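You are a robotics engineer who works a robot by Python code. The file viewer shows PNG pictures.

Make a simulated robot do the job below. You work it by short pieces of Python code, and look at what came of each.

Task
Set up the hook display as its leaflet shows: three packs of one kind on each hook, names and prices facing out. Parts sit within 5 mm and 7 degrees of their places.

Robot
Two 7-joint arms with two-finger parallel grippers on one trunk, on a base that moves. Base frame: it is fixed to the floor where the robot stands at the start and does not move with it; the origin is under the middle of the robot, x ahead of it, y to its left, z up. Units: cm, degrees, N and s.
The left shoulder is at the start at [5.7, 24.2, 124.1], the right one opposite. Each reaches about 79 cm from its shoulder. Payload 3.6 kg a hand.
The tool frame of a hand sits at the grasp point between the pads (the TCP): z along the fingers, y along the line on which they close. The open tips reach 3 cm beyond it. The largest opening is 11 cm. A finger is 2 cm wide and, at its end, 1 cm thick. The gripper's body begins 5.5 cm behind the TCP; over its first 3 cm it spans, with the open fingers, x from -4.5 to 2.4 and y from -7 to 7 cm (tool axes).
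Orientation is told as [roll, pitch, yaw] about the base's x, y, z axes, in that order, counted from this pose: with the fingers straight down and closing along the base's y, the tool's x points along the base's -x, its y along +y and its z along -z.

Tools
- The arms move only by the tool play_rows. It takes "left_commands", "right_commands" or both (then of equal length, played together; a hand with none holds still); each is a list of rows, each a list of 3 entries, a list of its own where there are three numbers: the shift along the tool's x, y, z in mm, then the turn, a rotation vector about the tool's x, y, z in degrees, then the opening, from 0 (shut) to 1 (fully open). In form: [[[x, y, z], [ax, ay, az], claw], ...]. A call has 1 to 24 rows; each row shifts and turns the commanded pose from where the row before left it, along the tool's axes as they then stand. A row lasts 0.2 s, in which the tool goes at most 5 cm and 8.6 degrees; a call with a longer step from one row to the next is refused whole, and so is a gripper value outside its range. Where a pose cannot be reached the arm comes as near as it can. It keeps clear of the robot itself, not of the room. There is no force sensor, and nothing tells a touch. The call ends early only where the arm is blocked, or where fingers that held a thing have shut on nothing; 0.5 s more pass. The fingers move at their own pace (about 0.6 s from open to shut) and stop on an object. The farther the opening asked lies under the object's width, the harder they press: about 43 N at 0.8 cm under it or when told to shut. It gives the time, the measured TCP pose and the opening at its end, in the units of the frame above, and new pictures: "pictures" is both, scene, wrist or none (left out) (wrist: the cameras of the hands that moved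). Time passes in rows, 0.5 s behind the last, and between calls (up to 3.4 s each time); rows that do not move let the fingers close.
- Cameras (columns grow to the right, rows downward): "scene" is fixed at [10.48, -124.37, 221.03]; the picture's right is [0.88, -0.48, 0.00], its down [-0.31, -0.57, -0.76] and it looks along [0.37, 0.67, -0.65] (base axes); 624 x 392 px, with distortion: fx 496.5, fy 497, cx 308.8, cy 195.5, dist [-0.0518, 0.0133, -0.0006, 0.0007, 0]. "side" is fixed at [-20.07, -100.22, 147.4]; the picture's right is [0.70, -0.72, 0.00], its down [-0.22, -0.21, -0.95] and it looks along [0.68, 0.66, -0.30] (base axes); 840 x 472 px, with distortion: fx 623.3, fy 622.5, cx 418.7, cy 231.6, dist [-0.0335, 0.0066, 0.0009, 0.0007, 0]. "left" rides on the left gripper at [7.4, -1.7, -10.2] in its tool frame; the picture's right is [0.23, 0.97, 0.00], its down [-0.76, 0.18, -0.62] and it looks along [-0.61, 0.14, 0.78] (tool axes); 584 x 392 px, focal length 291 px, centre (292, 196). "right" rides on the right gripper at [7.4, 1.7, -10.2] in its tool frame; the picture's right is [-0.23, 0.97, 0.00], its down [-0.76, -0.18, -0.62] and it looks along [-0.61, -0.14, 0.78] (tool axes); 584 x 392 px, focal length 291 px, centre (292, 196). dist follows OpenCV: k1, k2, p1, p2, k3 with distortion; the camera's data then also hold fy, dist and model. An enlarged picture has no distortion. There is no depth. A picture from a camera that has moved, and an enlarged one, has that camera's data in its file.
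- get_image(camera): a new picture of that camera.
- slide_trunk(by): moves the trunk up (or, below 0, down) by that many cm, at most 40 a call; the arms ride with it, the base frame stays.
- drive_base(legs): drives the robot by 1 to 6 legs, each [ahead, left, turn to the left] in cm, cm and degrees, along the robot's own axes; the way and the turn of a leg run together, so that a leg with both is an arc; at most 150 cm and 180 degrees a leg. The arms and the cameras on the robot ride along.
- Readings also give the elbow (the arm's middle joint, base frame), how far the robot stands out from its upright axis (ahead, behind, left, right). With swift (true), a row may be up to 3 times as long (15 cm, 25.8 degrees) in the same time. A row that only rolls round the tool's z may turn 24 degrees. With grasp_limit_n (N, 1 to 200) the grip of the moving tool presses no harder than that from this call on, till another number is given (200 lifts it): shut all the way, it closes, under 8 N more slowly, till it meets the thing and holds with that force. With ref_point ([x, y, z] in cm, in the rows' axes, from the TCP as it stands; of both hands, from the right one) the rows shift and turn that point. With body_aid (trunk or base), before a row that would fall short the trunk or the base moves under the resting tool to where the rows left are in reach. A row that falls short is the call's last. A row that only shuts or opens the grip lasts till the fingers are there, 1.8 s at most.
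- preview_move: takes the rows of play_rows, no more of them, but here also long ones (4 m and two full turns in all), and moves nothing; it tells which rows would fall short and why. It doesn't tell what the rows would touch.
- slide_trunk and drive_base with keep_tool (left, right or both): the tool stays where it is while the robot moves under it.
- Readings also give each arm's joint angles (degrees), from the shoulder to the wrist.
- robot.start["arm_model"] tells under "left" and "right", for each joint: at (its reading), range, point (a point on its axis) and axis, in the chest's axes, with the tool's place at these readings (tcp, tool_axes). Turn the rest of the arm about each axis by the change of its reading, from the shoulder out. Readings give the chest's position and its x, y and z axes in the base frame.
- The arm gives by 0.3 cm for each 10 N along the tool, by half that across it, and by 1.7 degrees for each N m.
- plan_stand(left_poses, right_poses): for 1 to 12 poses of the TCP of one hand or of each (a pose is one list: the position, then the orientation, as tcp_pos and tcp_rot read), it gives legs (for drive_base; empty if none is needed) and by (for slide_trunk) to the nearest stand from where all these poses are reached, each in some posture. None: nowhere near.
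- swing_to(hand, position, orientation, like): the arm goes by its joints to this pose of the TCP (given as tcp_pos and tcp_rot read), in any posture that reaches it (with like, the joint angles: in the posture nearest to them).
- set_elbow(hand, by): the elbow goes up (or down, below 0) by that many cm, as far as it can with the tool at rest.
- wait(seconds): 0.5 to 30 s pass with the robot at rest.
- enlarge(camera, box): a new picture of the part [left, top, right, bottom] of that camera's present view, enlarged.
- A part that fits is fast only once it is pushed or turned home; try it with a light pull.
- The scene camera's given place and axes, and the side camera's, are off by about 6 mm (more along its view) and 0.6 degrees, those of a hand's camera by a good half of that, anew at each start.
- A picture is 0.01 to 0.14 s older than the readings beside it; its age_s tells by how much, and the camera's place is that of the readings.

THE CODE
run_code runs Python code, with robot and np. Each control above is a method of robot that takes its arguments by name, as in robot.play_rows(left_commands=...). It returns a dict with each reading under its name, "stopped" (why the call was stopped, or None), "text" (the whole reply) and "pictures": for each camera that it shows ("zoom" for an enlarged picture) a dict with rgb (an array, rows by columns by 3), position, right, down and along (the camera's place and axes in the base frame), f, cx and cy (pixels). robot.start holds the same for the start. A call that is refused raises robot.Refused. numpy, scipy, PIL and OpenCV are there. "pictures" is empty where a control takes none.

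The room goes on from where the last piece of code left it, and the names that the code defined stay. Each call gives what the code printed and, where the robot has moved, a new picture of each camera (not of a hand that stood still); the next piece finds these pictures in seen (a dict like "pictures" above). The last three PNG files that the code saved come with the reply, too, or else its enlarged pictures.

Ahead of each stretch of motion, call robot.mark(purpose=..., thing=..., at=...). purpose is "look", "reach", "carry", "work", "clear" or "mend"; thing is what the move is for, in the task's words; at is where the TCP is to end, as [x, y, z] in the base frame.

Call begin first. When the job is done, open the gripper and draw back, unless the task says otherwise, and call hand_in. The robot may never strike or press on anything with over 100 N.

Request:
begin()

```text
The code runs in /workdir/runs/start0.
time: 0.0
left_tcp_pos: [46.8, 8.4, 127.63]
left_tcp_rot: [0.0, 0.0, 0.0]
left_width: 10.98
left_joint angles: [130.8, 19.6, -99.3, 81.0, 163.7, -121.4, 102.7]
left_elbow: [30.93, 32.03, 141.16]
right_tcp_pos: [31.69, -26.15, 127.95]
right_tcp_rot: [-0.1, 0.0, 0.0]
right_width: 11.02
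right_joint angles: [128.9, 59.9, -80.0, 120.8, -113.6, 147.6, -169.9]
right_elbow: [20.49, -49.46, 134.53]
trunk travel left (down, up): [-35.6, 40.7]
robot x, y, heading: [0.11, -0.33, 0.1]
stands out: [52.3, 27.0, 38.8, 56.4]
chest position: [3.9, 0.01, 124.21]
chest axes: [[0.9947, 0.0, -0.1026], [0.0, 1.0, 0.0001], [0.1026, -0.0001, 0.9947]]
at 0 s; pictures: scene, right, left, side
```

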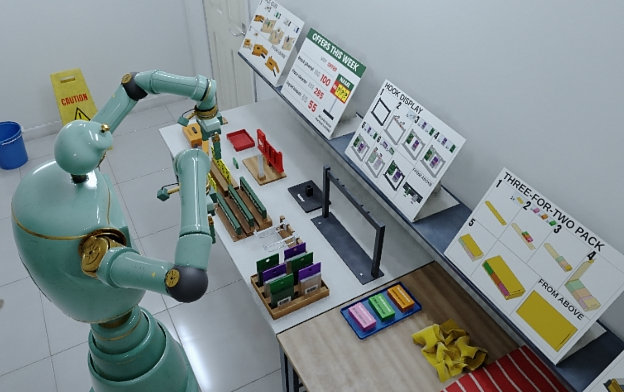

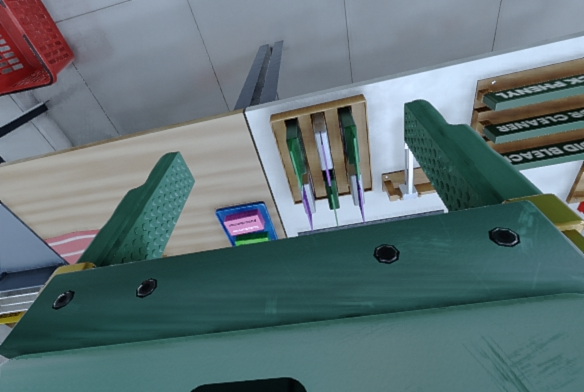

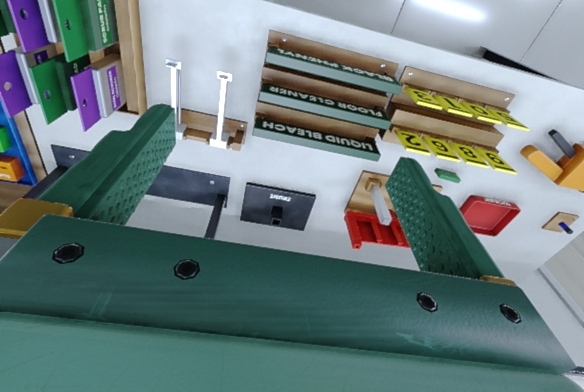

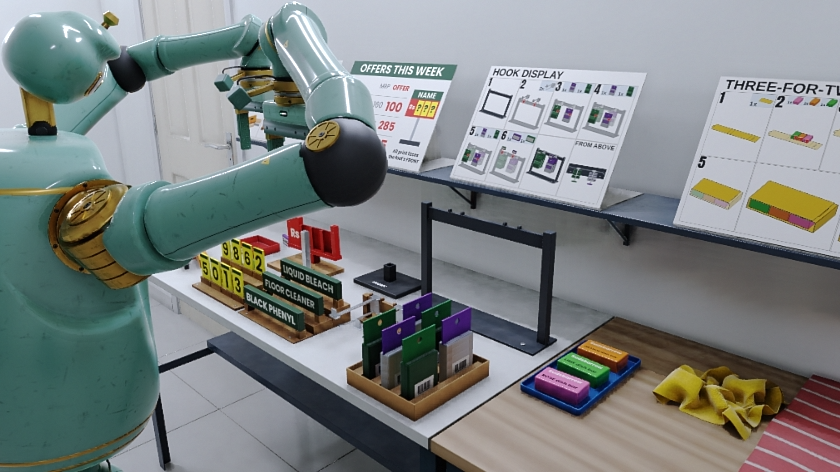

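```python
from PIL import Image
import cv2
def save(a,n): Image.fromarray(a).save(n)
r=robot.enlarge(camera="side",box=[445,55,655,215]); print(r['text']); z=r['pictures']['zoom']; print(z['rgb'].shape); save(z['rgb'],'a.png')
r=robot.enlarge(camera="scene",box=[335,70,475,230]); z=r['pictures']['zoom']; print(z['rgb'].shape); save(z['rgb'],'b.png')
print(robot.start.keys()); print(robot.start['arm_model'])
print({k:v for k,v in robot.start['pictures']['side'].items() if k!='rgb'})
```

```text
2.94 times; it has an f, cx and cy of its own
(475, 840, 3)
(388, 624, 3)
dict_keys(['stopped', 'text', 'time', 'left_tcp_pos', 'left_tcp_rot', 'left_width', 'left_joint angles', 'left_elbow', 'right_tcp_pos', 'right_tcp_rot', 'right_width', 'right_joint angles', 'right_elbow', 'trunk travel left (down, up)', 'robot x, y, heading', 'stands out', 'chest position', 'chest axes', 'pictures', 'arm_model'])
{'left': {'at': [130.78, 19.58, -99.29, 80.95, 163.67, -121.44, 102.74], 'range': [[-66.0, 170.0], [-23.0, 147.0], [-147.0, 147.0], [2.0, 144.0], [-164.0, 164.0], [-164.0, 164.0], [-172.0, 172.0]], 'point': [[1.94, 17.38, 0.02], [1.94, 24.18, 0.02], [8.62, 27.32, 5.78], [25.23, 31.93, 19.5], [31.39, 25.35, 22.98], [40.47, 8.4, 26.69], [41.03, 8.39, 21.22]], 'axis': [[0.0, -1.0, 0.0001], [-0.6535, 0.0001, 0.757], [-0.7132, -0.3352, -0.6156], [0.6039, 0.152, -0.7824], [-0.4635, 0.8655, -0.1897], [-0.8916, 0.1904, 0.4108], [-0.1026, 0.0002, 0.9947]], 'slides': [False, False, False, False, False, False, False], 'tcp': [42.42, 8.39, 7.79], 'tool_axes': [[-0.9947, -0.0008, -0.1026], [-0.0008, 1.0, -0.0003], [0.1026, -0.0002, -0.9947]]}, 'right': {'at': [128.87, 59.89, -80.05, 120.84, -113.55, 147.62, -169.95], 'range': [[-66.0, 170.0], [-23.0, 147.0], [-147.0, 147.0], [2.0, 144.0], [-164.0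, 164.0], [-164.0, 164.0], [-172.0, 172.0]], 'point': [[1.94, -17.35, 0.02], [1.94, -24.16, 0.02], [5.59, -32.25, 2.97], [15.74, -49.71, 11.81], [20.09, -43.14, 17.41], [25.49, -26.14, 25.5], [26.06, -26.14, 20.03]], 'axis': [[0.0, -1.0, 0.0001], [0.628, -0.0001, -0.7782], [0.3904, -0.865, 0.3151], [-0.7349, -0.0866, 0.6727], [0.276, 0.8678, 0.4132], [-0.0995, 0.8524, -0.5133], [0.1024, -0.0003, -0.9947]], 'slides': [False, False, False, False, False, False, False], 'tcp': [27.44, -26.15, 6.6], 'tool_axes': [[-0.9947, -0.0004, -0.1024], [-0.0004, 1.0, -0.0003], [0.1024, -0.0003, -0.9947]]}}
{'position': array([ -20.07, -100.22,  147.4 ]), 'right': array([ 0.6978, -0.7163,  0.    ]), 'down': array([-0.2182, -0.2125, -0.9525]), 'along': array([ 0.6822,  0.6647, -0.3046]), 'f': 623.3, 'cx': 418.7, 'cy': 231.6, 'fy': 622.5, 'dist': array([-0.0335,  0.0066,  0.0009,  0.0007,  0.    ]), 'model': 'radial', 'age_s': 0.037}
at 0 s; pictures: a.png, b.png
```

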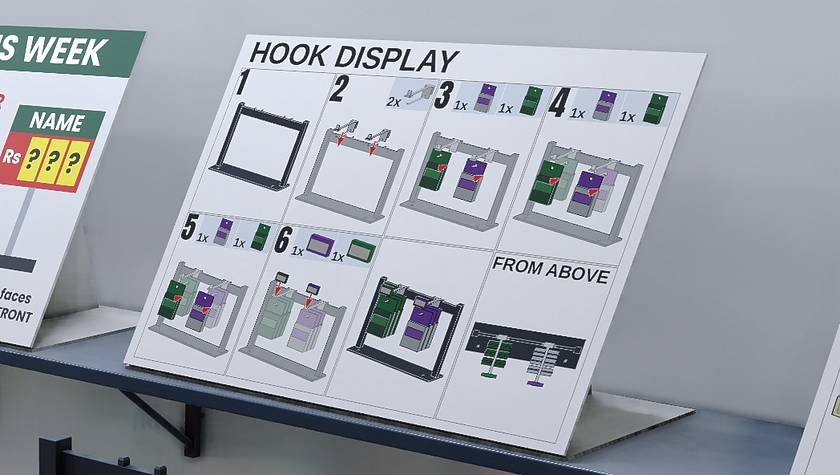

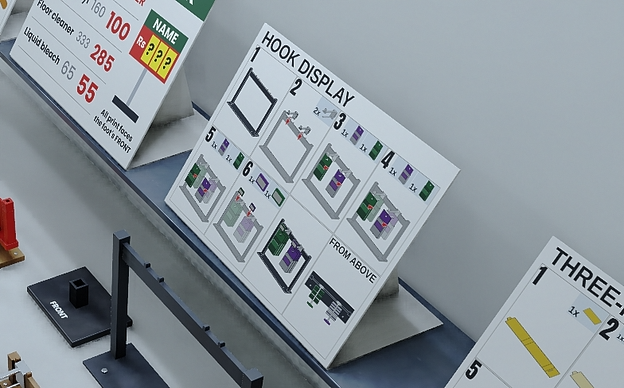

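```python
def zoom(cam,box,n=None):
    r=robot.enlarge(camera=cam,box=list(box)); z=r['pictures']['zoom']
    if n: save(z['rgb'],n)
    return z
zoom('side',[480,72,570,130],'a.png')
zoom('side',[550,76,640,136],'b.png')
zoom('side',[455,122,545,182],'c.png')
```

```text
at 0 s; pictures: a.png, b.png, c.png
```

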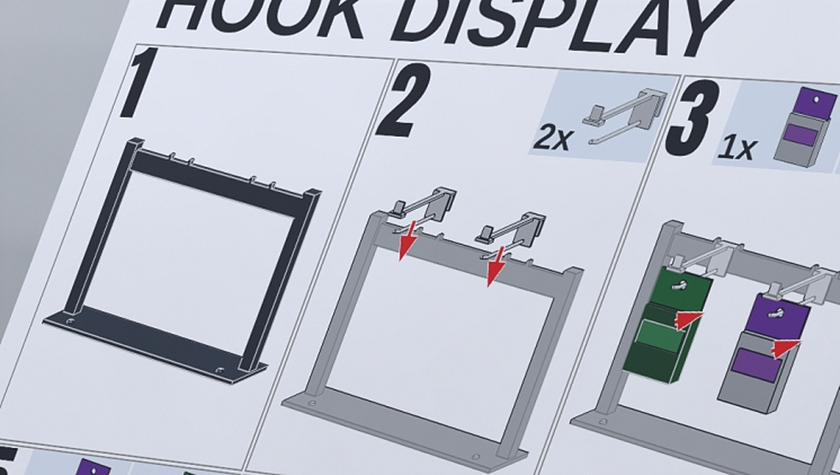

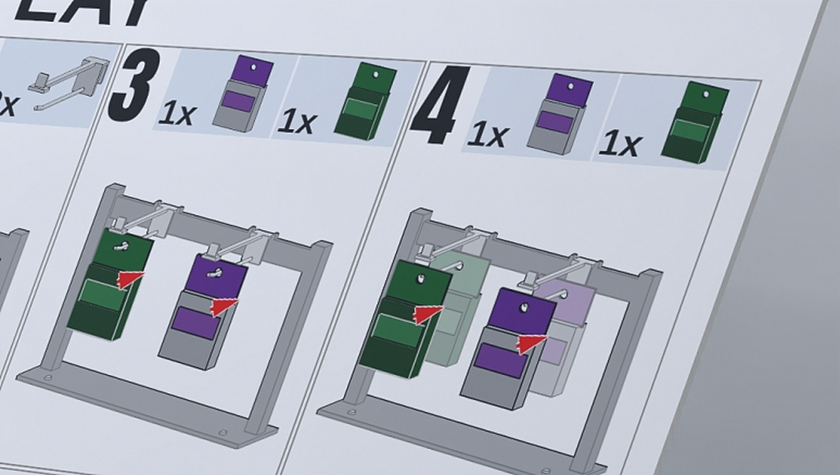

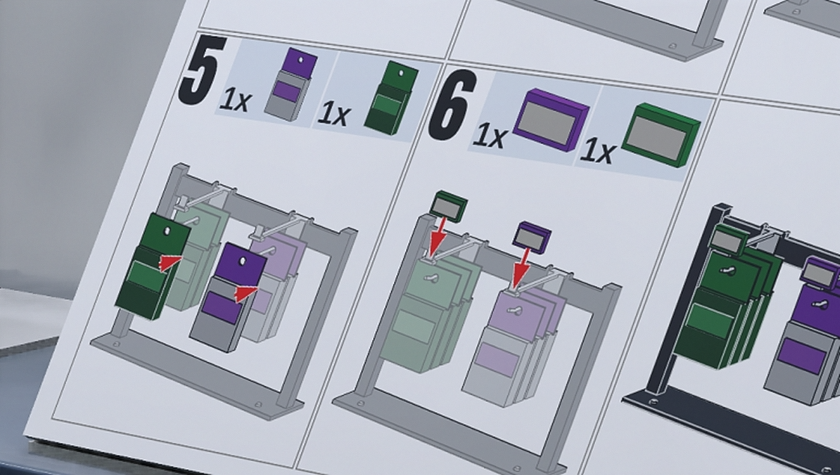

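```python
zoom('side',[520,132,620,194],'a.png')
zoom('side',[320,270,440,345],'b.png')
zoom('side',[335,280,505,430],'c.png')
```

```text
at 0 s; pictures: a.png, b.png, c.png
```

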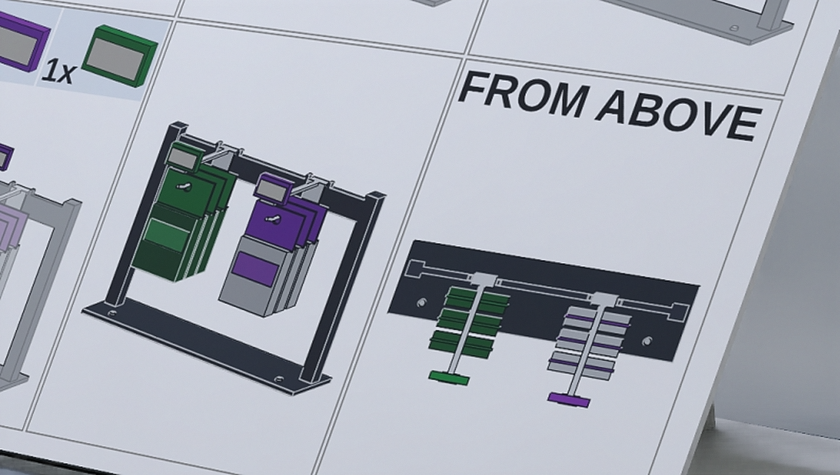

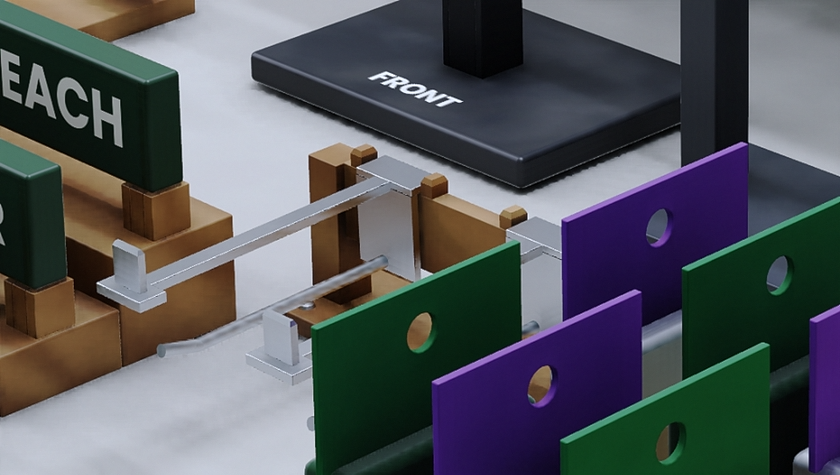

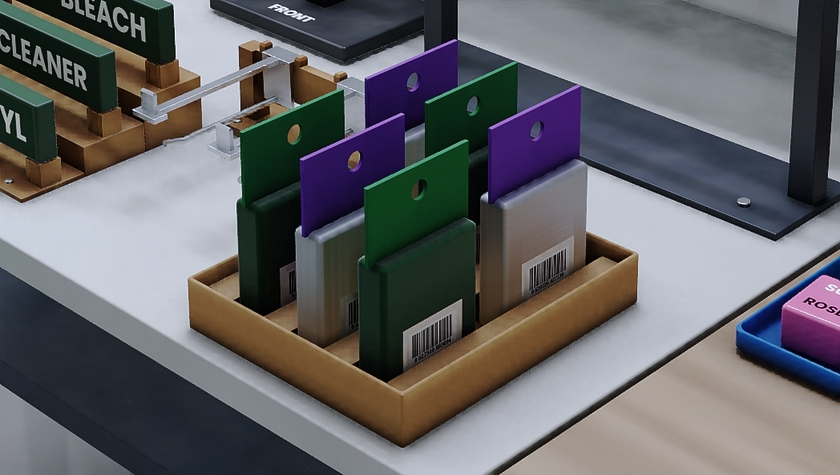

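```python
zoom('scene',[235,200,345,325],'a.png')
zoom('scene',[250,210,315,258],'b.png')
zoom('side',[405,190,570,360],'c.png')
```

```text
at 0 s; pictures: a.png, b.png, c.png
```

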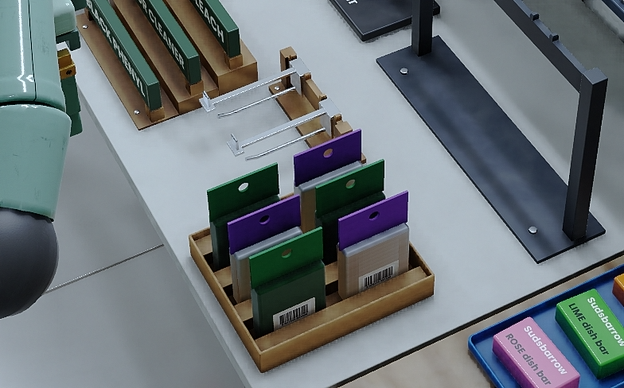

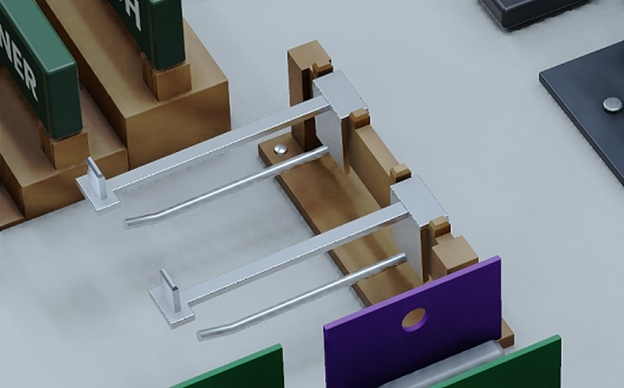

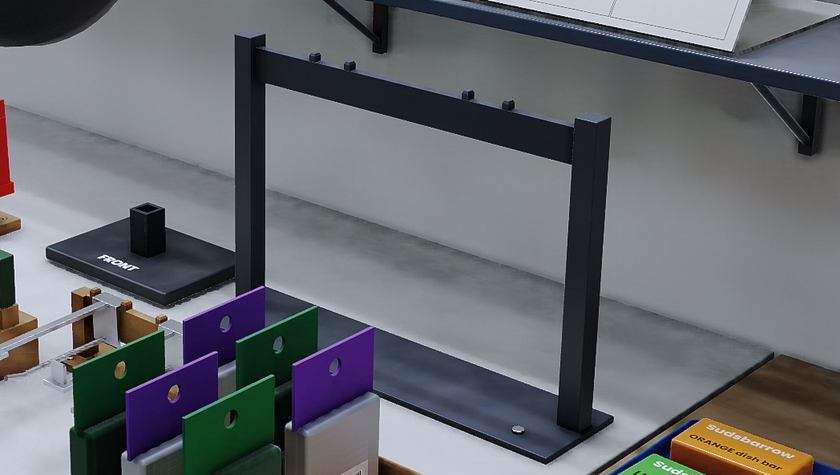

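```python
zoom('left',[140,40,270,170],'a.png')
zoom('left',[0,0,160,180],'b.png')
zoom('right',[255,80,455,240],'c.png')
```

```text
at 0 s; pictures: a.png, b.png, c.png
```

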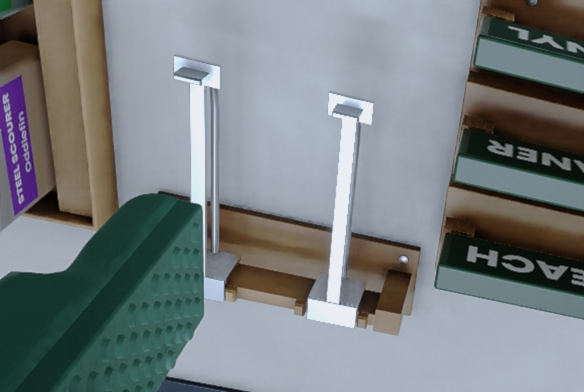

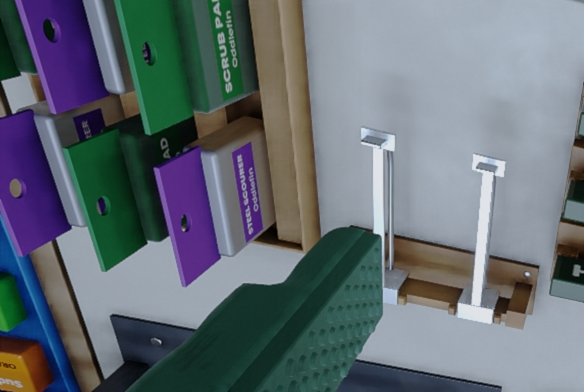

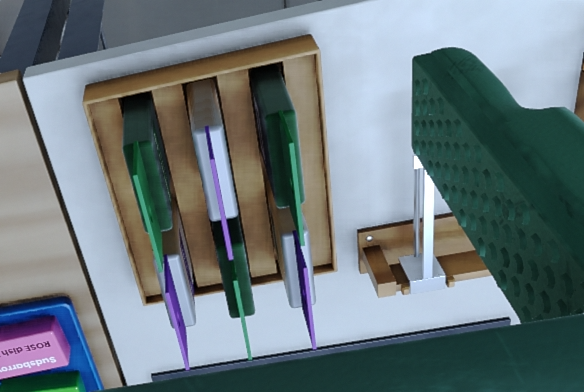

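```python
zoom('left',[420,140,584,260],'a.png')
zoom('scene',[170,100,300,195],'b.png')
zoom('side',[150,190,360,340],'c.png')
```

```text
at 0 s; pictures: a.png, b.png, c.png
```

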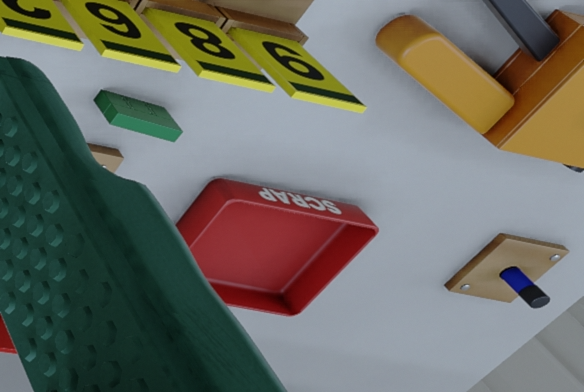

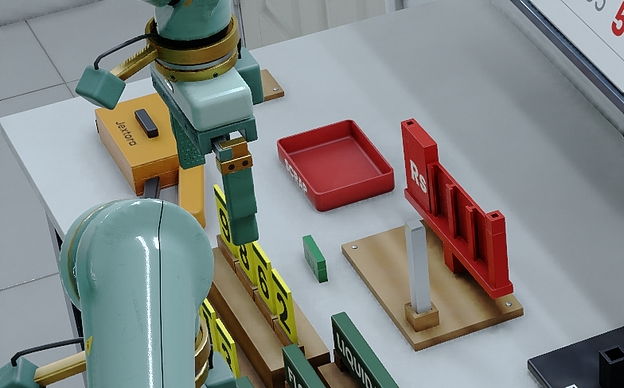

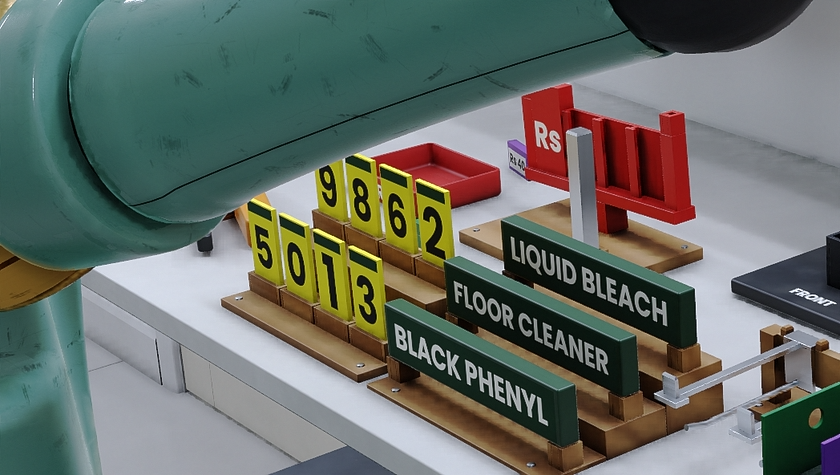

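```python
zoom('left',[425,160,470,190],'a.png')
zoom('scene',[215,140,285,184],'b.png')
zoom('side',[240,220,310,260],'c.png')
```

```text
at 0 s; pictures: a.png, b.png, c.png
```

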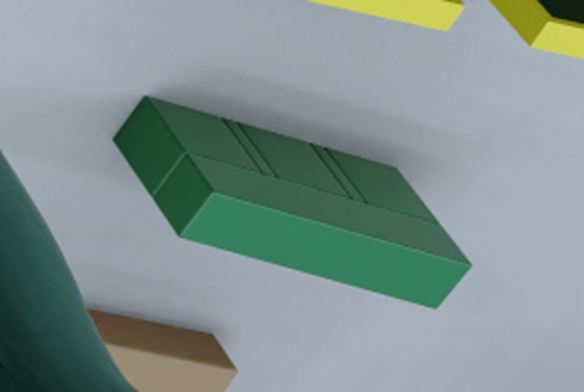

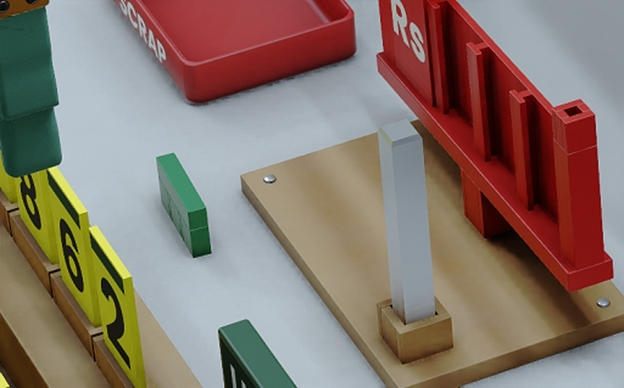

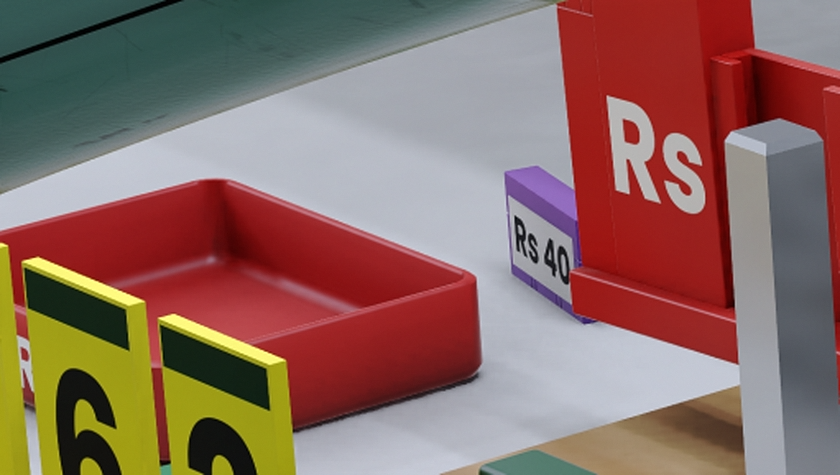

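```python
from scipy.spatial.transform import Rotation as Rot
from scipy.optimize import least_squares
np.set_printoptions(precision=2,suppress=True,linewidth=160)
Z={}
def zm(name,cam,box,fn=None):
    r=robot.enlarge(camera=cam,box=list(box)); z=dict(r['pictures']['zoom']); z['cam']=cam; Z[name]=z
    save(z['rgb'],fn or (name+'.png'))
    return z
for c in ['scene','side','left','right']:
    z=dict(robot.start['pictures'][c]); z['cam']=c; Z[c+'0']=z
    print(c,{k:v for k,v in z.items() if k!='rgb'})
z=zm('sc_hooks','scene',[250,210,315,258]); print({k:v for k,v in z.items() if k!='rgb'})
z=zm('sd_hooks','side',[320,270,440,345]); print({k:v for k,v in z.items() if k!='rgb'})
z=zm('l_hooks','left',[155,50,255,155]); print({k:v for k,v in z.items() if k!='rgb'})
```

```text
scene {'position': array([  10.48, -124.37,  221.03]), 'right': array([ 0.88, -0.48,  0.  ]), 'down': array([-0.31, -0.57, -0.76]), 'along': array([ 0.37,  0.67, -0.65]), 'f': 496.5, 'cx': 308.8, 'cy': 195.5, 'fy': 497.0, 'dist': array([-0.05,  0.01, -0.  ,  0.  ,  0.  ]), 'model': 'radial', 'age_s': 0.054, 'cam': 'scene'}
side {'position': array([ -20.07, -100.22,  147.4 ]), 'right': array([ 0.7 , -0.72,  0.  ]), 'down': array([-0.22, -0.21, -0.95]), 'along': array([ 0.68,  0.66, -0.3 ]), 'f': 623.3, 'cx': 418.7, 'cy': 231.6, 'fy': 622.5, 'dist': array([-0.03,  0.01,  0.  ,  0.  ,  0.  ]), 'model': 'radial', 'age_s': 0.037, 'cam': 'side'}
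left {'position': array([ 39.34,   6.56, 137.68]), 'right': array([-0.23,  0.97, -0.  ]), 'down': array([0.76, 0.18, 0.62]), 'along': array([ 0.61,  0.14, -0.78]), 'f': 291.3, 'cx': 292.0, 'cy': 196.0, 'age_s': 0.027, 'cam': 'left'}
right {'position': array([ 24.34, -24.37, 138.04]), 'right': array([0.23, 0.97, 0.  ]), 'down': array([ 0.76, -0.18,  0.62]), 'along': array([ 0.61, -0.14, -0.78]), 'f': 291.3, 'cx': 292.0, 'cy': 196.0, 'age_s': 0.025, 'cam': 'right'}
{'position': array([  10.48, -124.37,  221.03]), 'right': array([ 0.88, -0.48,  0.  ]), 'down': array([-0.31, -0.57, -0.76]), 'along': array([ 0.37,  0.67, -0.65]), 'f': 4015.2, 'cx': 524.9, 'cy': -117.5, 'age_s': 0.054, 'cam': 'scene'}
{'position': array([ -20.07, -100.22,  147.4 ]), 'right': array([ 0.7 , -0.72,  0.  ]), 'down': array([-0.22, -0.21, -0.95]), 'along': array([ 0.68,  0.66, -0.3 ]), 'f': 3929.3, 'cx': 664.5, 'cy': -242.3, 'age_s': 0.037, 'cam': 'side'}
{'position': array([ 39.34,   6.56, 137.68]), 'right': array([-0.23,  0.97, -0.  ]), 'down': array([0.76, 0.18, 0.62]), 'along': array([ 0.61,  0.14, -0.78]), 'f': 1087.5, 'cx': 616.8, 'cy': 545.1, 'age_s': 0.027, 'cam': 'left'}
at 0 s; pictures: sc_hooks.png, sd_hooks.png, l_hooks.png
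```

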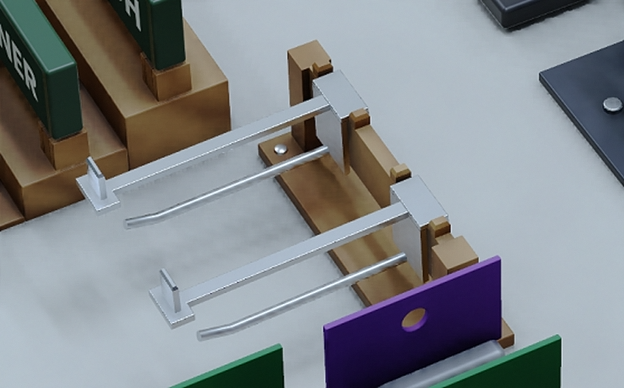

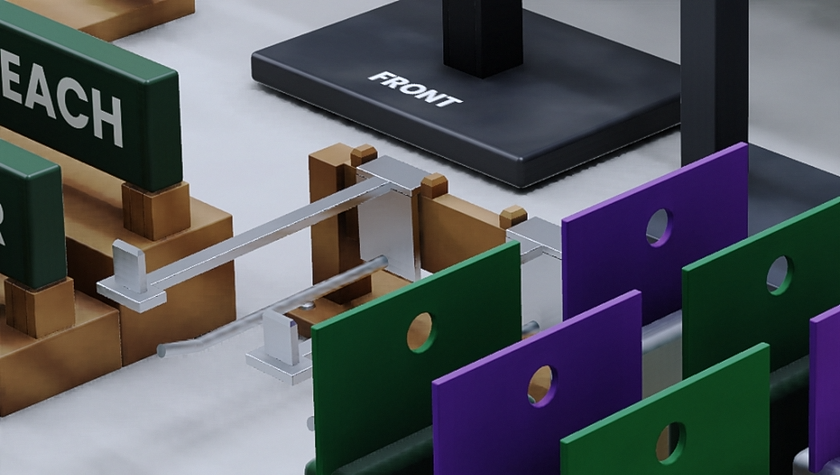

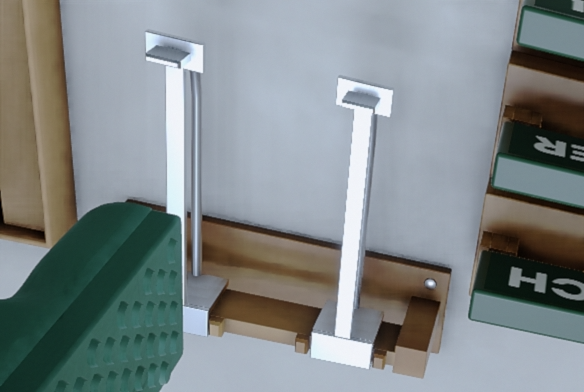

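```python
np.set_printoptions(precision=3,suppress=True,linewidth=160)
zm('sc_tray','scene',[245,240,335,322]);zm('sd_tray','side',[340,288,500,425]);zm('r_tray','right',[265,88,445,238]);
```

```text
at 0 s; pictures: sc_tray.png, sd_tray.png, r_tray.png
```

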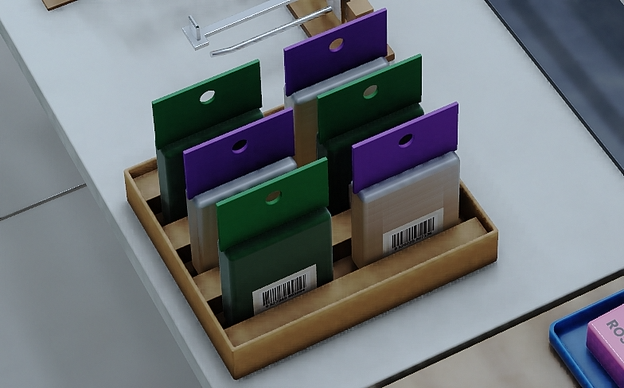

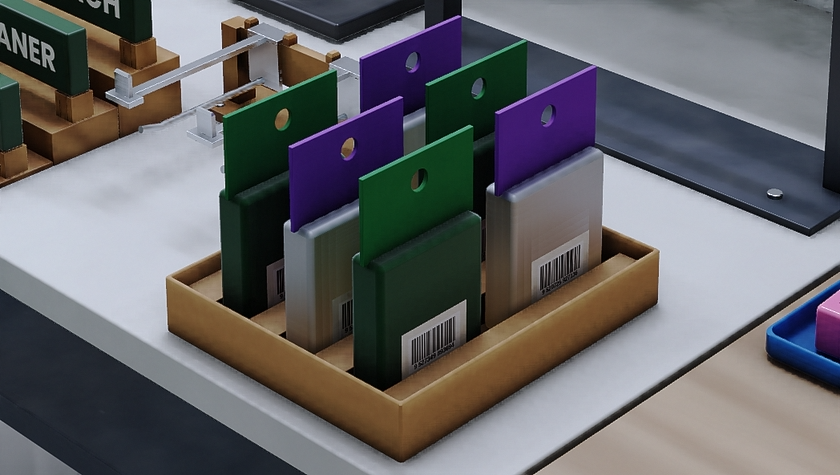

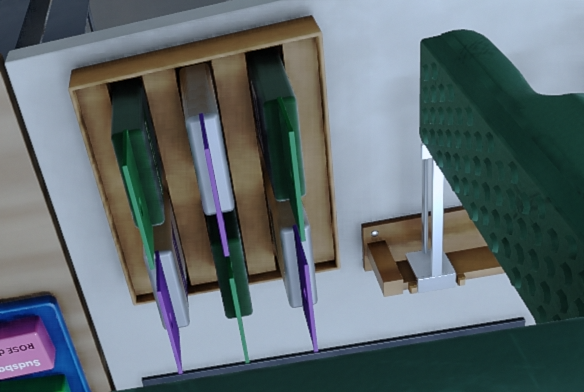

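```python
zm('sc_frame','scene',[285,160,395,290]);zm('sd_frame','side',[350,195,570,360]);zm('l_frame','left',[40,130,330,245]);
```

```text
at 0 s; pictures: sc_frame.png, sd_frame.png, l_frame.png
```

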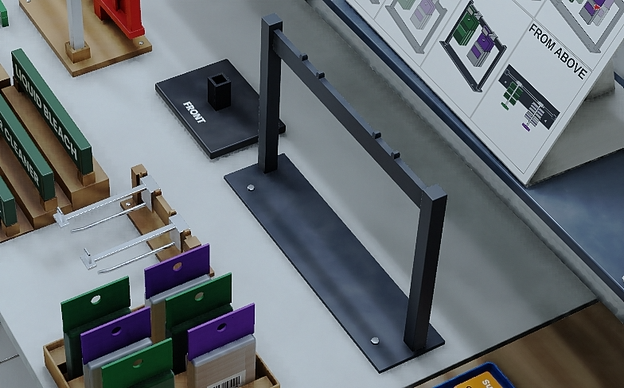

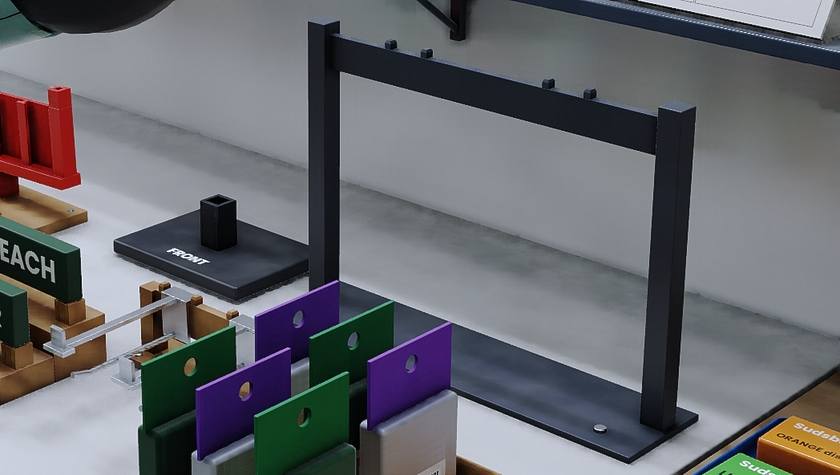

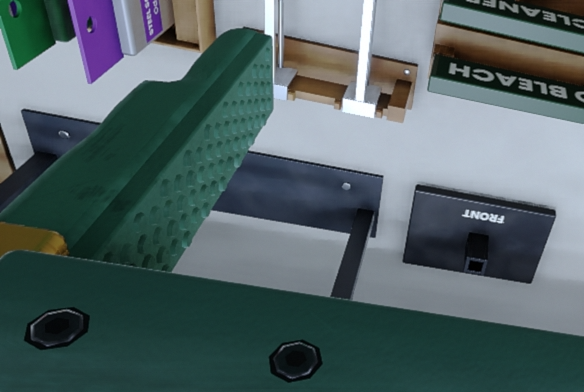

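```python
zm('sc_lg','scene',[175,105,260,175]);zm('sd_lg','side',[210,60,330,160]);zm('l_tray','left',[0,0,160,140]);
```

```text
at 0 s; pictures: sc_lg.png, sd_lg.png, l_tray.png
```

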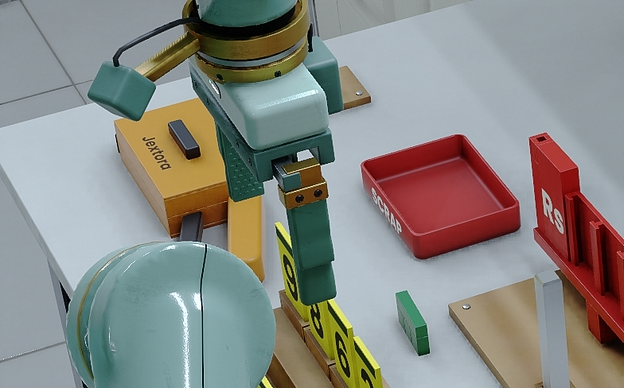

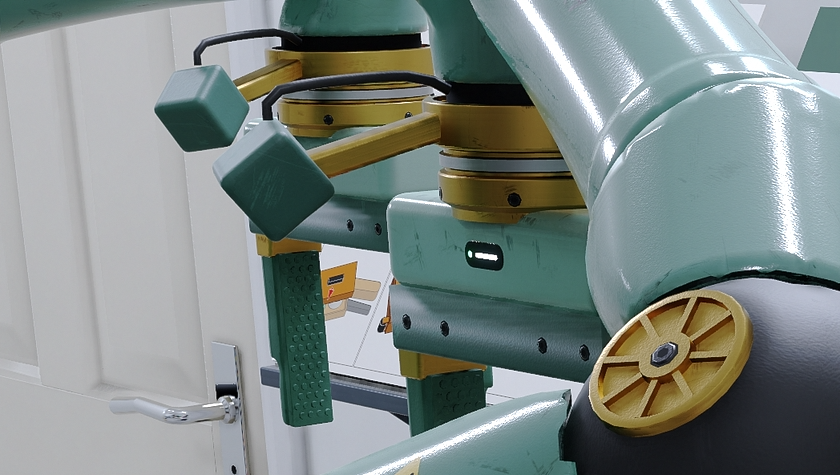

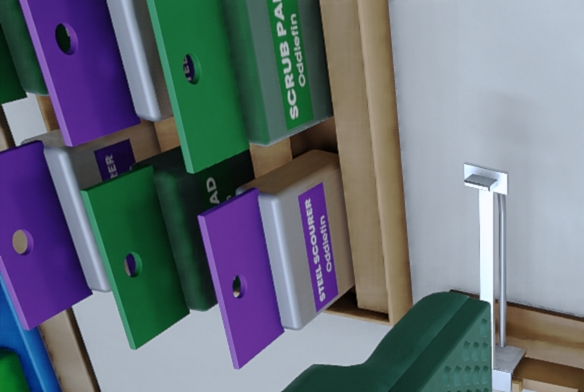

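```python
CAL={c:np.zeros(6) for c in ['scene','side','left','right']}  # shift (cam axes, cm), rotvec (cam axes, deg)
def campose(z,cal=None):
    cal=(cal or CAL)[z['cam']]
    R=np.array([z['right'],z['down'],z['along']],float).T
    U,_,Vt=np.linalg.svd(R); R=U@Vt
    return np.array(z['position'])+R@cal[:3], R@Rot.from_rotvec(np.radians(cal[3:])).as_matrix()
def proj(z,P,cal=None):
    if isinstance(z,str): z=Z[z]
    p,R=campose(z,cal); q=(np.asarray(P,float)-p)@R
    x=q[...,0]/q[...,2]; y=q[...,1]/q[...,2]
    if 'dist' in z:
        k1,k2,p1,p2,k3=z['dist']; r2=x*x+y*y; s=1+k1*r2+k2*r2**2+k3*r2**3
        x,y=x*s+2*p1*x*y+p2*(r2+2*x*x), y*s+p1*(r2+2*y*y)+2*p2*x*y
    return np.stack([z['f']*x+z['cx'],z.get('fy',z['f'])*y+z['cy']],-1)
def ray(z,uv,cal=None):
    if isinstance(z,str): z=Z[z]
    p,R=campose(z,cal)
    x=(uv[0]-z['cx'])/z['f']; y=(uv[1]-z['cy'])/z.get('fy',z['f'])
    if 'dist' in z:
        x,y=cv2.undistortPoints(np.array([[[x,y]]],float),np.eye(3),np.array(z['dist']))[0,0]
    d=R@np.array([x,y,1]); return p,d/np.linalg.norm(d)
def tri(obs,cal=None,v=False):
    A=np.zeros((3,3));b=np.zeros(3)
    for n,uv in obs.items():
        p,d=ray(n,uv,cal); M=(np.eye(3)-np.outer(d,d)); A+=M;b+=M@p
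    P=np.linalg.solve(A,b)
    if v: print(P,{n:np.round(proj(n,P,cal)-uv,1).tolist() for n,uv in obs.items()})
    return P
def onplane(z,uv,val,ax=2):
    p,d=ray(z,uv); return p+d*(val-p[ax])/d[ax]
OBS={
'LNb':{'sc_tray':(259,60.5),'sd_tray':(335.5,70.5),'r_tray':(304.5,240),'l_tray':(190,172)},
'LNa':{'sc_tray':(153,101),'sd_tray':(225,116.5),'r_tray':(292,132)},
'LFa':{'sc_tray':(284,49),'sd_tray':(361,58.5),'r_tray':(296,226),'l_tray':(201,215)},
'LFb':{'sc_tray':(386,9.5),'sd_tray':(460,16.5),'r_tray':(316.5,351),'l_tray':(237,368)},
'MNa':{'sc_tray':(184,152),'sd_tray':(290,146),'r_tray':(202,114)},
'MNb':{'sc_tray':(293,109),'sd_tray':(402,96.5),'r_tray':(227,256),'l_tray':(68,146)},
'MFa':{'sc_tray':(317,96),'sd_tray':(427,84.5),'l_tray':(84,191)},
'MFb':{'sc_tray':(422,55),'sd_tray':(526,40.5),'r_tray':(247,362),'l_tray':(133,349)},
'RFb':{'sc_tray':(457,102),'sd_tray':(595,66),'r_tray':(181,373),'l_tray':(26,329)},
'RFa':{'sc_tray':(352,144),'sd_tray':(496,112),'r_tray':(157,252)},
'trayNR':{'sc_tray':(234,351),'sd_tray':(402,404),'r_tray':(69,88)},
'trayNL':{'sc_tray':(124,171),'sd_tray':(166,277),'r_tray':(321,31)},
'trayFR':{'sc_tray':(498,230),'sd_tray':(659,251),'r_tray':(134,304)},
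'screwR':{'sc_frame':(375,340),'sd_frame':(600,427.5),'l_frame':(64,133.5)},
'screwL':{'sc_frame':(250.5,187),'l_frame':(346,186)},
'baseNR':{'sc_frame':(379,371),'sd_frame':(629,458),'l_frame':(21,110),'r_tray':(142,379)},
'baseNL':{'sc_frame':(223.5,176),'l_frame':(383,177),'r_tray':(524,320)},
'rackscrew':{'sc_hooks':(280,149),'l_hooks':(431,284)},
'hLtab':{'sc_hooks':(96,167),'sd_hooks':(128,246),'l_hooks':(359,102)},
'hRtab':{'sc_hooks':(170,279),'sd_hooks':(280,315),'l_hooks':(164,60)},
'hLplNL':{'sc_hooks':(76,178),'sd_hooks':(97,284),'l_hooks':(393,91)},
'hLsadFR':{'sc_hooks':(368,106),'sd_hooks':(433,173),'l_hooks':(311,357)},
'ftNR':{'sc_frame':(210,153),'sd_frame':(236,288),'l_frame':(415,189)},
'ftNL':{'sc_frame':(155,84),'sd_frame':(114,240),'l_frame':(556,214)},
'postL':{'sc_frame':(272,19),'sd_frame':(324,21)},
'postR':{'sc_frame':(434,193),'sd_frame':(677,106)},
}
for k,o in OBS.items():
    print(k,end=' '); tri(o,v=True)
for n in ['sc_lg','sd_lg']:
    print(n,proj(n,[[46.8+dx,8.4+s*(5.5+dy),127.63-3] for s in (-1,1) for dx in (-1,1) for dy in (0,1)]))
```

```text
LNb [ 56.07  -19.528  96.829] {'sc_tray': [-6.4, 15.8], 'sd_tray': [-2.6, -9.4], 'r_tray': [1.2, 7.8], 'l_tray': [8.8, 8.4]}
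LNa [ 48.226 -19.106  96.421] {'sc_tray': [-2.7, 15.2], 'sd_tray': [-2.5, -7.3], 'r_tray': [8.5, 8.7]}
LFa [ 57.522 -19.623  96.467] {'sc_tray': [-12.4, 24.4], 'sd_tray': [-8.3, 1.2], 'r_tray': [9.1, 35.7], 'l_tray': [7.0, -6.2]}
LFb [ 66.451 -19.489  96.815] {'sc_tray': [-6.1, 15.8], 'sd_tray': [-1.5, -7.5], 'r_tray': [1.4, 5.9], 'l_tray': [6.8, 8.4]}
MNa [ 47.365 -24.495  96.378] {'sc_tray': [-13.0, 20.9], 'sd_tray': [-12.1, 0.8], 'r_tray': [8.5, 32.0]}
MNb [ 56.143 -24.744  96.866] {'sc_tray': [-6.7, 15.0], 'sd_tray': [-2.3, -8.7], 'r_tray': [1.3, 7.1], 'l_tray': [8.8, 8.9]}
MFa [ 58.272 -24.615  97.033] {'sc_tray': [-4.6, 14.2], 'sd_tray': [-2.0, -11.9], 'l_tray': [7.7, 12.5]}
MFb [ 66.503 -24.702  96.825] {'sc_tray': [-6.8, 16.2], 'sd_tray': [-1.4, -7.2], 'r_tray': [1.8, 6.7], 'l_tray': [7.3, 8.2]}
RFb [ 66.492 -29.833  96.867] {'sc_tray': [-6.5, 16.2], 'sd_tray': [-2.4, -7.6], 'r_tray': [1.3, 6.8], 'l_tray': [8.2, 7.9]}
RFa [ 57.888 -29.307  95.897] {'sc_tray': [-13.2, 23.8], 'sd_tray': [-13.5, 7.6], 'r_tray': [9.7, 33.7]}
trayNR [ 46.923 -33.631  85.779] {'sc_tray': [-4.0, 14.0], 'sd_tray': [-5.0, -7.7], 'r_tray': [5.1, 8.5]}
trayNL [ 46.807 -15.195  85.669] {'sc_tray': [-2.7, 14.0], 'sd_tray': [-2.9, -7.6], 'r_tray': [6.5, 7.5]}
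trayFR [ 68.31  -33.45   85.703] {'sc_tray': [-3.1, 15.0], 'sd_tray': [-2.5, -5.8], 'r_tray': [5.7, 6.8]}
screwR [ 82.224 -31.889  83.826] {'sc_frame': [-3.8, 9.8], 'sd_frame': [-0.8, -7.6], 'l_frame': [2.8, 7.1]}
screwL [81.879 -2.178 84.897] {'sc_frame': [-4.6, 6.1], 'l_frame': [0.1, 8.9]}
baseNR [ 80.195 -35.768  83.318] {'sc_frame': [-4.3, 10.5], 'sd_frame': [-2.5, -5.0], 'l_frame': [4.2, 4.6], 'r_tray': [0.4, 6.1]}
baseNL [79.937  1.731 84.031] {'sc_frame': [-4.7, 8.8], 'l_frame': [1.0, 6.2], 'r_tray': [3.6, 6.1]}
rackscrew [66.282  2.739 85.253] {'sc_hooks': [-12.7, 11.1], 'l_hooks': [-1.5, 15.8]}
hLtab [55.791 -0.493 90.901] {'sc_hooks': [-9.1, 25.9], 'sd_hooks': [-0.7, -21.5], 'l_hooks': [5.9, 16.8]}
hRtab [55.873 -8.403 90.882] {'sc_hooks': [-8.5, 24.1], 'sd_hooks': [-1.3, -21.1], 'l_hooks': [6.5, 15.5]}
hLplNL [55.343  0.705 89.334] {'sc_hooks': [-6.2, 26.3], 'sd_hooks': [0.3, -24.3], 'l_hooks': [7.6, 12.3]}
hLsadFR [68.965 -1.879 89.839] {'sc_hooks': [-10.0, 25.4], 'sd_hooks': [4.3, -18.7], 'l_hooks': [6.9, 12.7]}
ftNR [80.397  5.714 84.513] {'sc_frame': [-2.3, 10.4], 'sd_frame': [0.1, -8.1], 'l_frame': [3.2, 6.4]}
ftNL [80.536 22.462 84.272] {'sc_frame': [-2.2, 10.8], 'sd_frame': [1.0, -7.2], 'l_frame': [4.0, 7.1]}
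postL [ 88.935   3.587 107.122] {'sc_frame': [1.9, 1.4], 'sd_frame': [-3.0, -1.7]}
postR [ 88.12  -32.886 107.66 ] {'sc_frame': [1.6, 1.5], 'sd_frame': [-2.9, -1.7]}
sc_lg [[298.28  326.416]
 [304.382 335.45 ]
 [330.433 316.559]
 [336.642 325.51 ]
 [234.351 231.784]
 [228.816 223.589]
 [265.385 222.767]
 [259.751 214.643]]
sd_lg [[444.165 456.94 ]
 [457.869 460.155]
 [485.189 450.446]
 [498.964 453.59 ]
 [302.83  423.777]
 [290.78  420.949]
 [343.024 418.001]
 [330.895 415.233]]
at 0 s; pictures: none, as the robot has not moved
```

```python
for k in ['LFa','MNa','RFa']: OBS[k].pop('r_tray')
def crop(n,box,s=4,fn='a.png',grid=10,pts=None,gam=1.0,lines=None):
    im=Z[n]['rgb'] if isinstance(n,str) else n
    l,t,r,b=[int(v) for v in box]
    l=max(l,0);t=max(t,0)
    a=cv2.resize(im[t:b,l:r],None,fx=s,fy=s,interpolation=cv2.INTER_CUBIC)
    a=np.ascontiguousarray((255*(a/255.)**gam).astype(np.uint8))
    if grid:
        for x in range((l//grid+1)*grid,r,grid):
            X=int((x-l+.5)*s); cv2.line(a,(X,0),(X,6),(255,0,0),1)
            if x%(2*grid)==0: cv2.putText(a,str(x),(X-12,18),0,0.4,(255,0,0),1)
        for y in range((t//grid+1)*grid,b,grid):
            Y=int((y-t+.5)*s); cv2.line(a,(0,Y),(6,Y),(255,0,0),1)
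            if y%(2*grid)==0: cv2.putText(a,str(y),(8,Y+4),0,0.4,(255,0,0),1)
    T=lambda p:(int(round((p[0]-l+.5)*s*16-8)),int(round((p[1]-t+.5)*s*16-8)))
    if pts is not None:
        for p in pts: cv2.circle(a,T(p),32,(255,0,0),1,cv2.LINE_AA,4)
    if lines is not None:
        for p,q in lines: cv2.line(a,T(p),T(q),(255,60,0),1,cv2.LINE_AA,4)
    if fn: save(a,fn)
    return a
zm('sc_lf','scene',[195,130,240,168]);zm('sd_lf','side',[228,105,290,155]); zm('sc_rg','scene',[150,165,230,235])
```

```text
at 0 s; pictures: sc_lf.png, sd_lf.png, sc_rg.png
```

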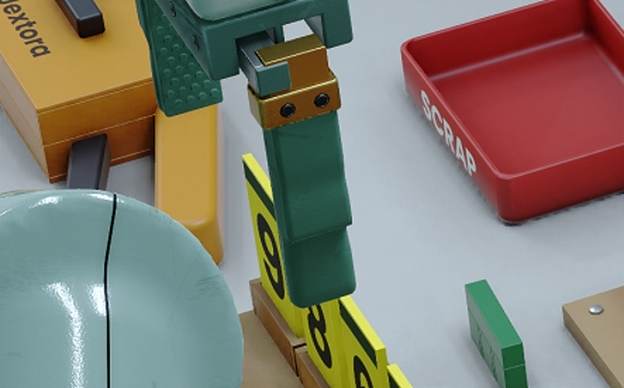

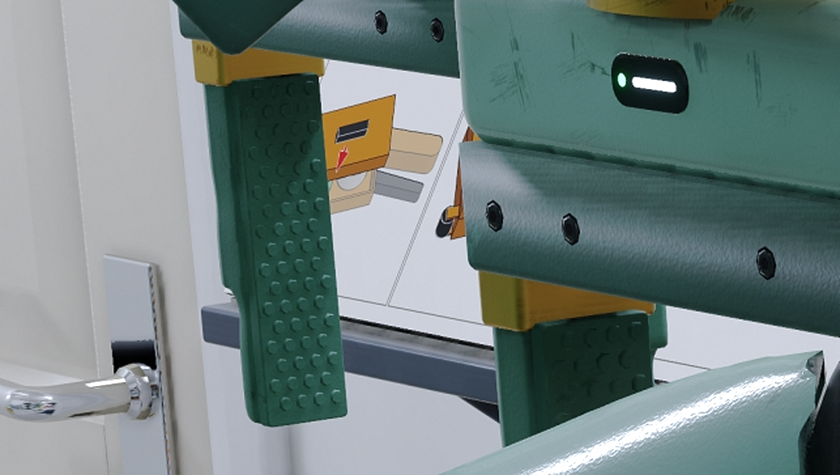

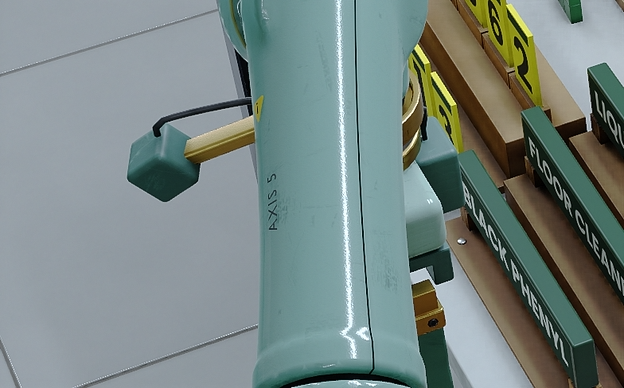

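```python
R0=np.diag([-1.,1,-1])
def rotm(rpy): return Rot.from_euler('xyz',rpy,degrees=True).as_matrix()@R0
def rpy(R): return Rot.from_matrix(R@R0.T).as_euler('xyz',degrees=True)
S=robot.start
def pose(h,s=None):
    s=s or S; return np.array(s[h+'_tcp_pos'],float),rotm(s[h+'_tcp_rot'])
ims=[]
for h,boxes in [('left',[[130,90,210,160],[370,145,450,215]]),('right',[[135,140,215,210],[385,90,465,160]])]:
    p,R=pose(h); w=S[h+'_width']/2
    for i,b in enumerate(boxes):
        n=h+'_f%d'%i; zm(n,h,b,'tmp.png'); sg=[-1,1][i]
        P=np.array([[x,sg*w,zz] for x,zz in [(1,-3),(1,3),(-1,3),(-1,-3)]])@R.T+p
        uv=proj(n,P); print(n,uv[1:3])
        ims.append(crop(n,[0,0,584,392],1,None,20,lines=[(uv[0],uv[1]),(uv[1],uv[2]),(uv[2],uv[3])],gam=.7))
save(np.vstack([np.hstack(ims[:2]),np.hstack(ims[2:])]),'a.png')
import os; os.remove('tmp.png')
```

```text
left_f0 [[375.083 131.047]
 [374.166 336.471]]
left_f1 [[242.698  81.176]
 [152.07  248.073]]
right_f0 [[335.494  97.995]
 [426.179 266.36 ]]
right_f1 [[155.532 117.038]
 [155.692 324.275]]
at 0 s; pictures: a.png
```

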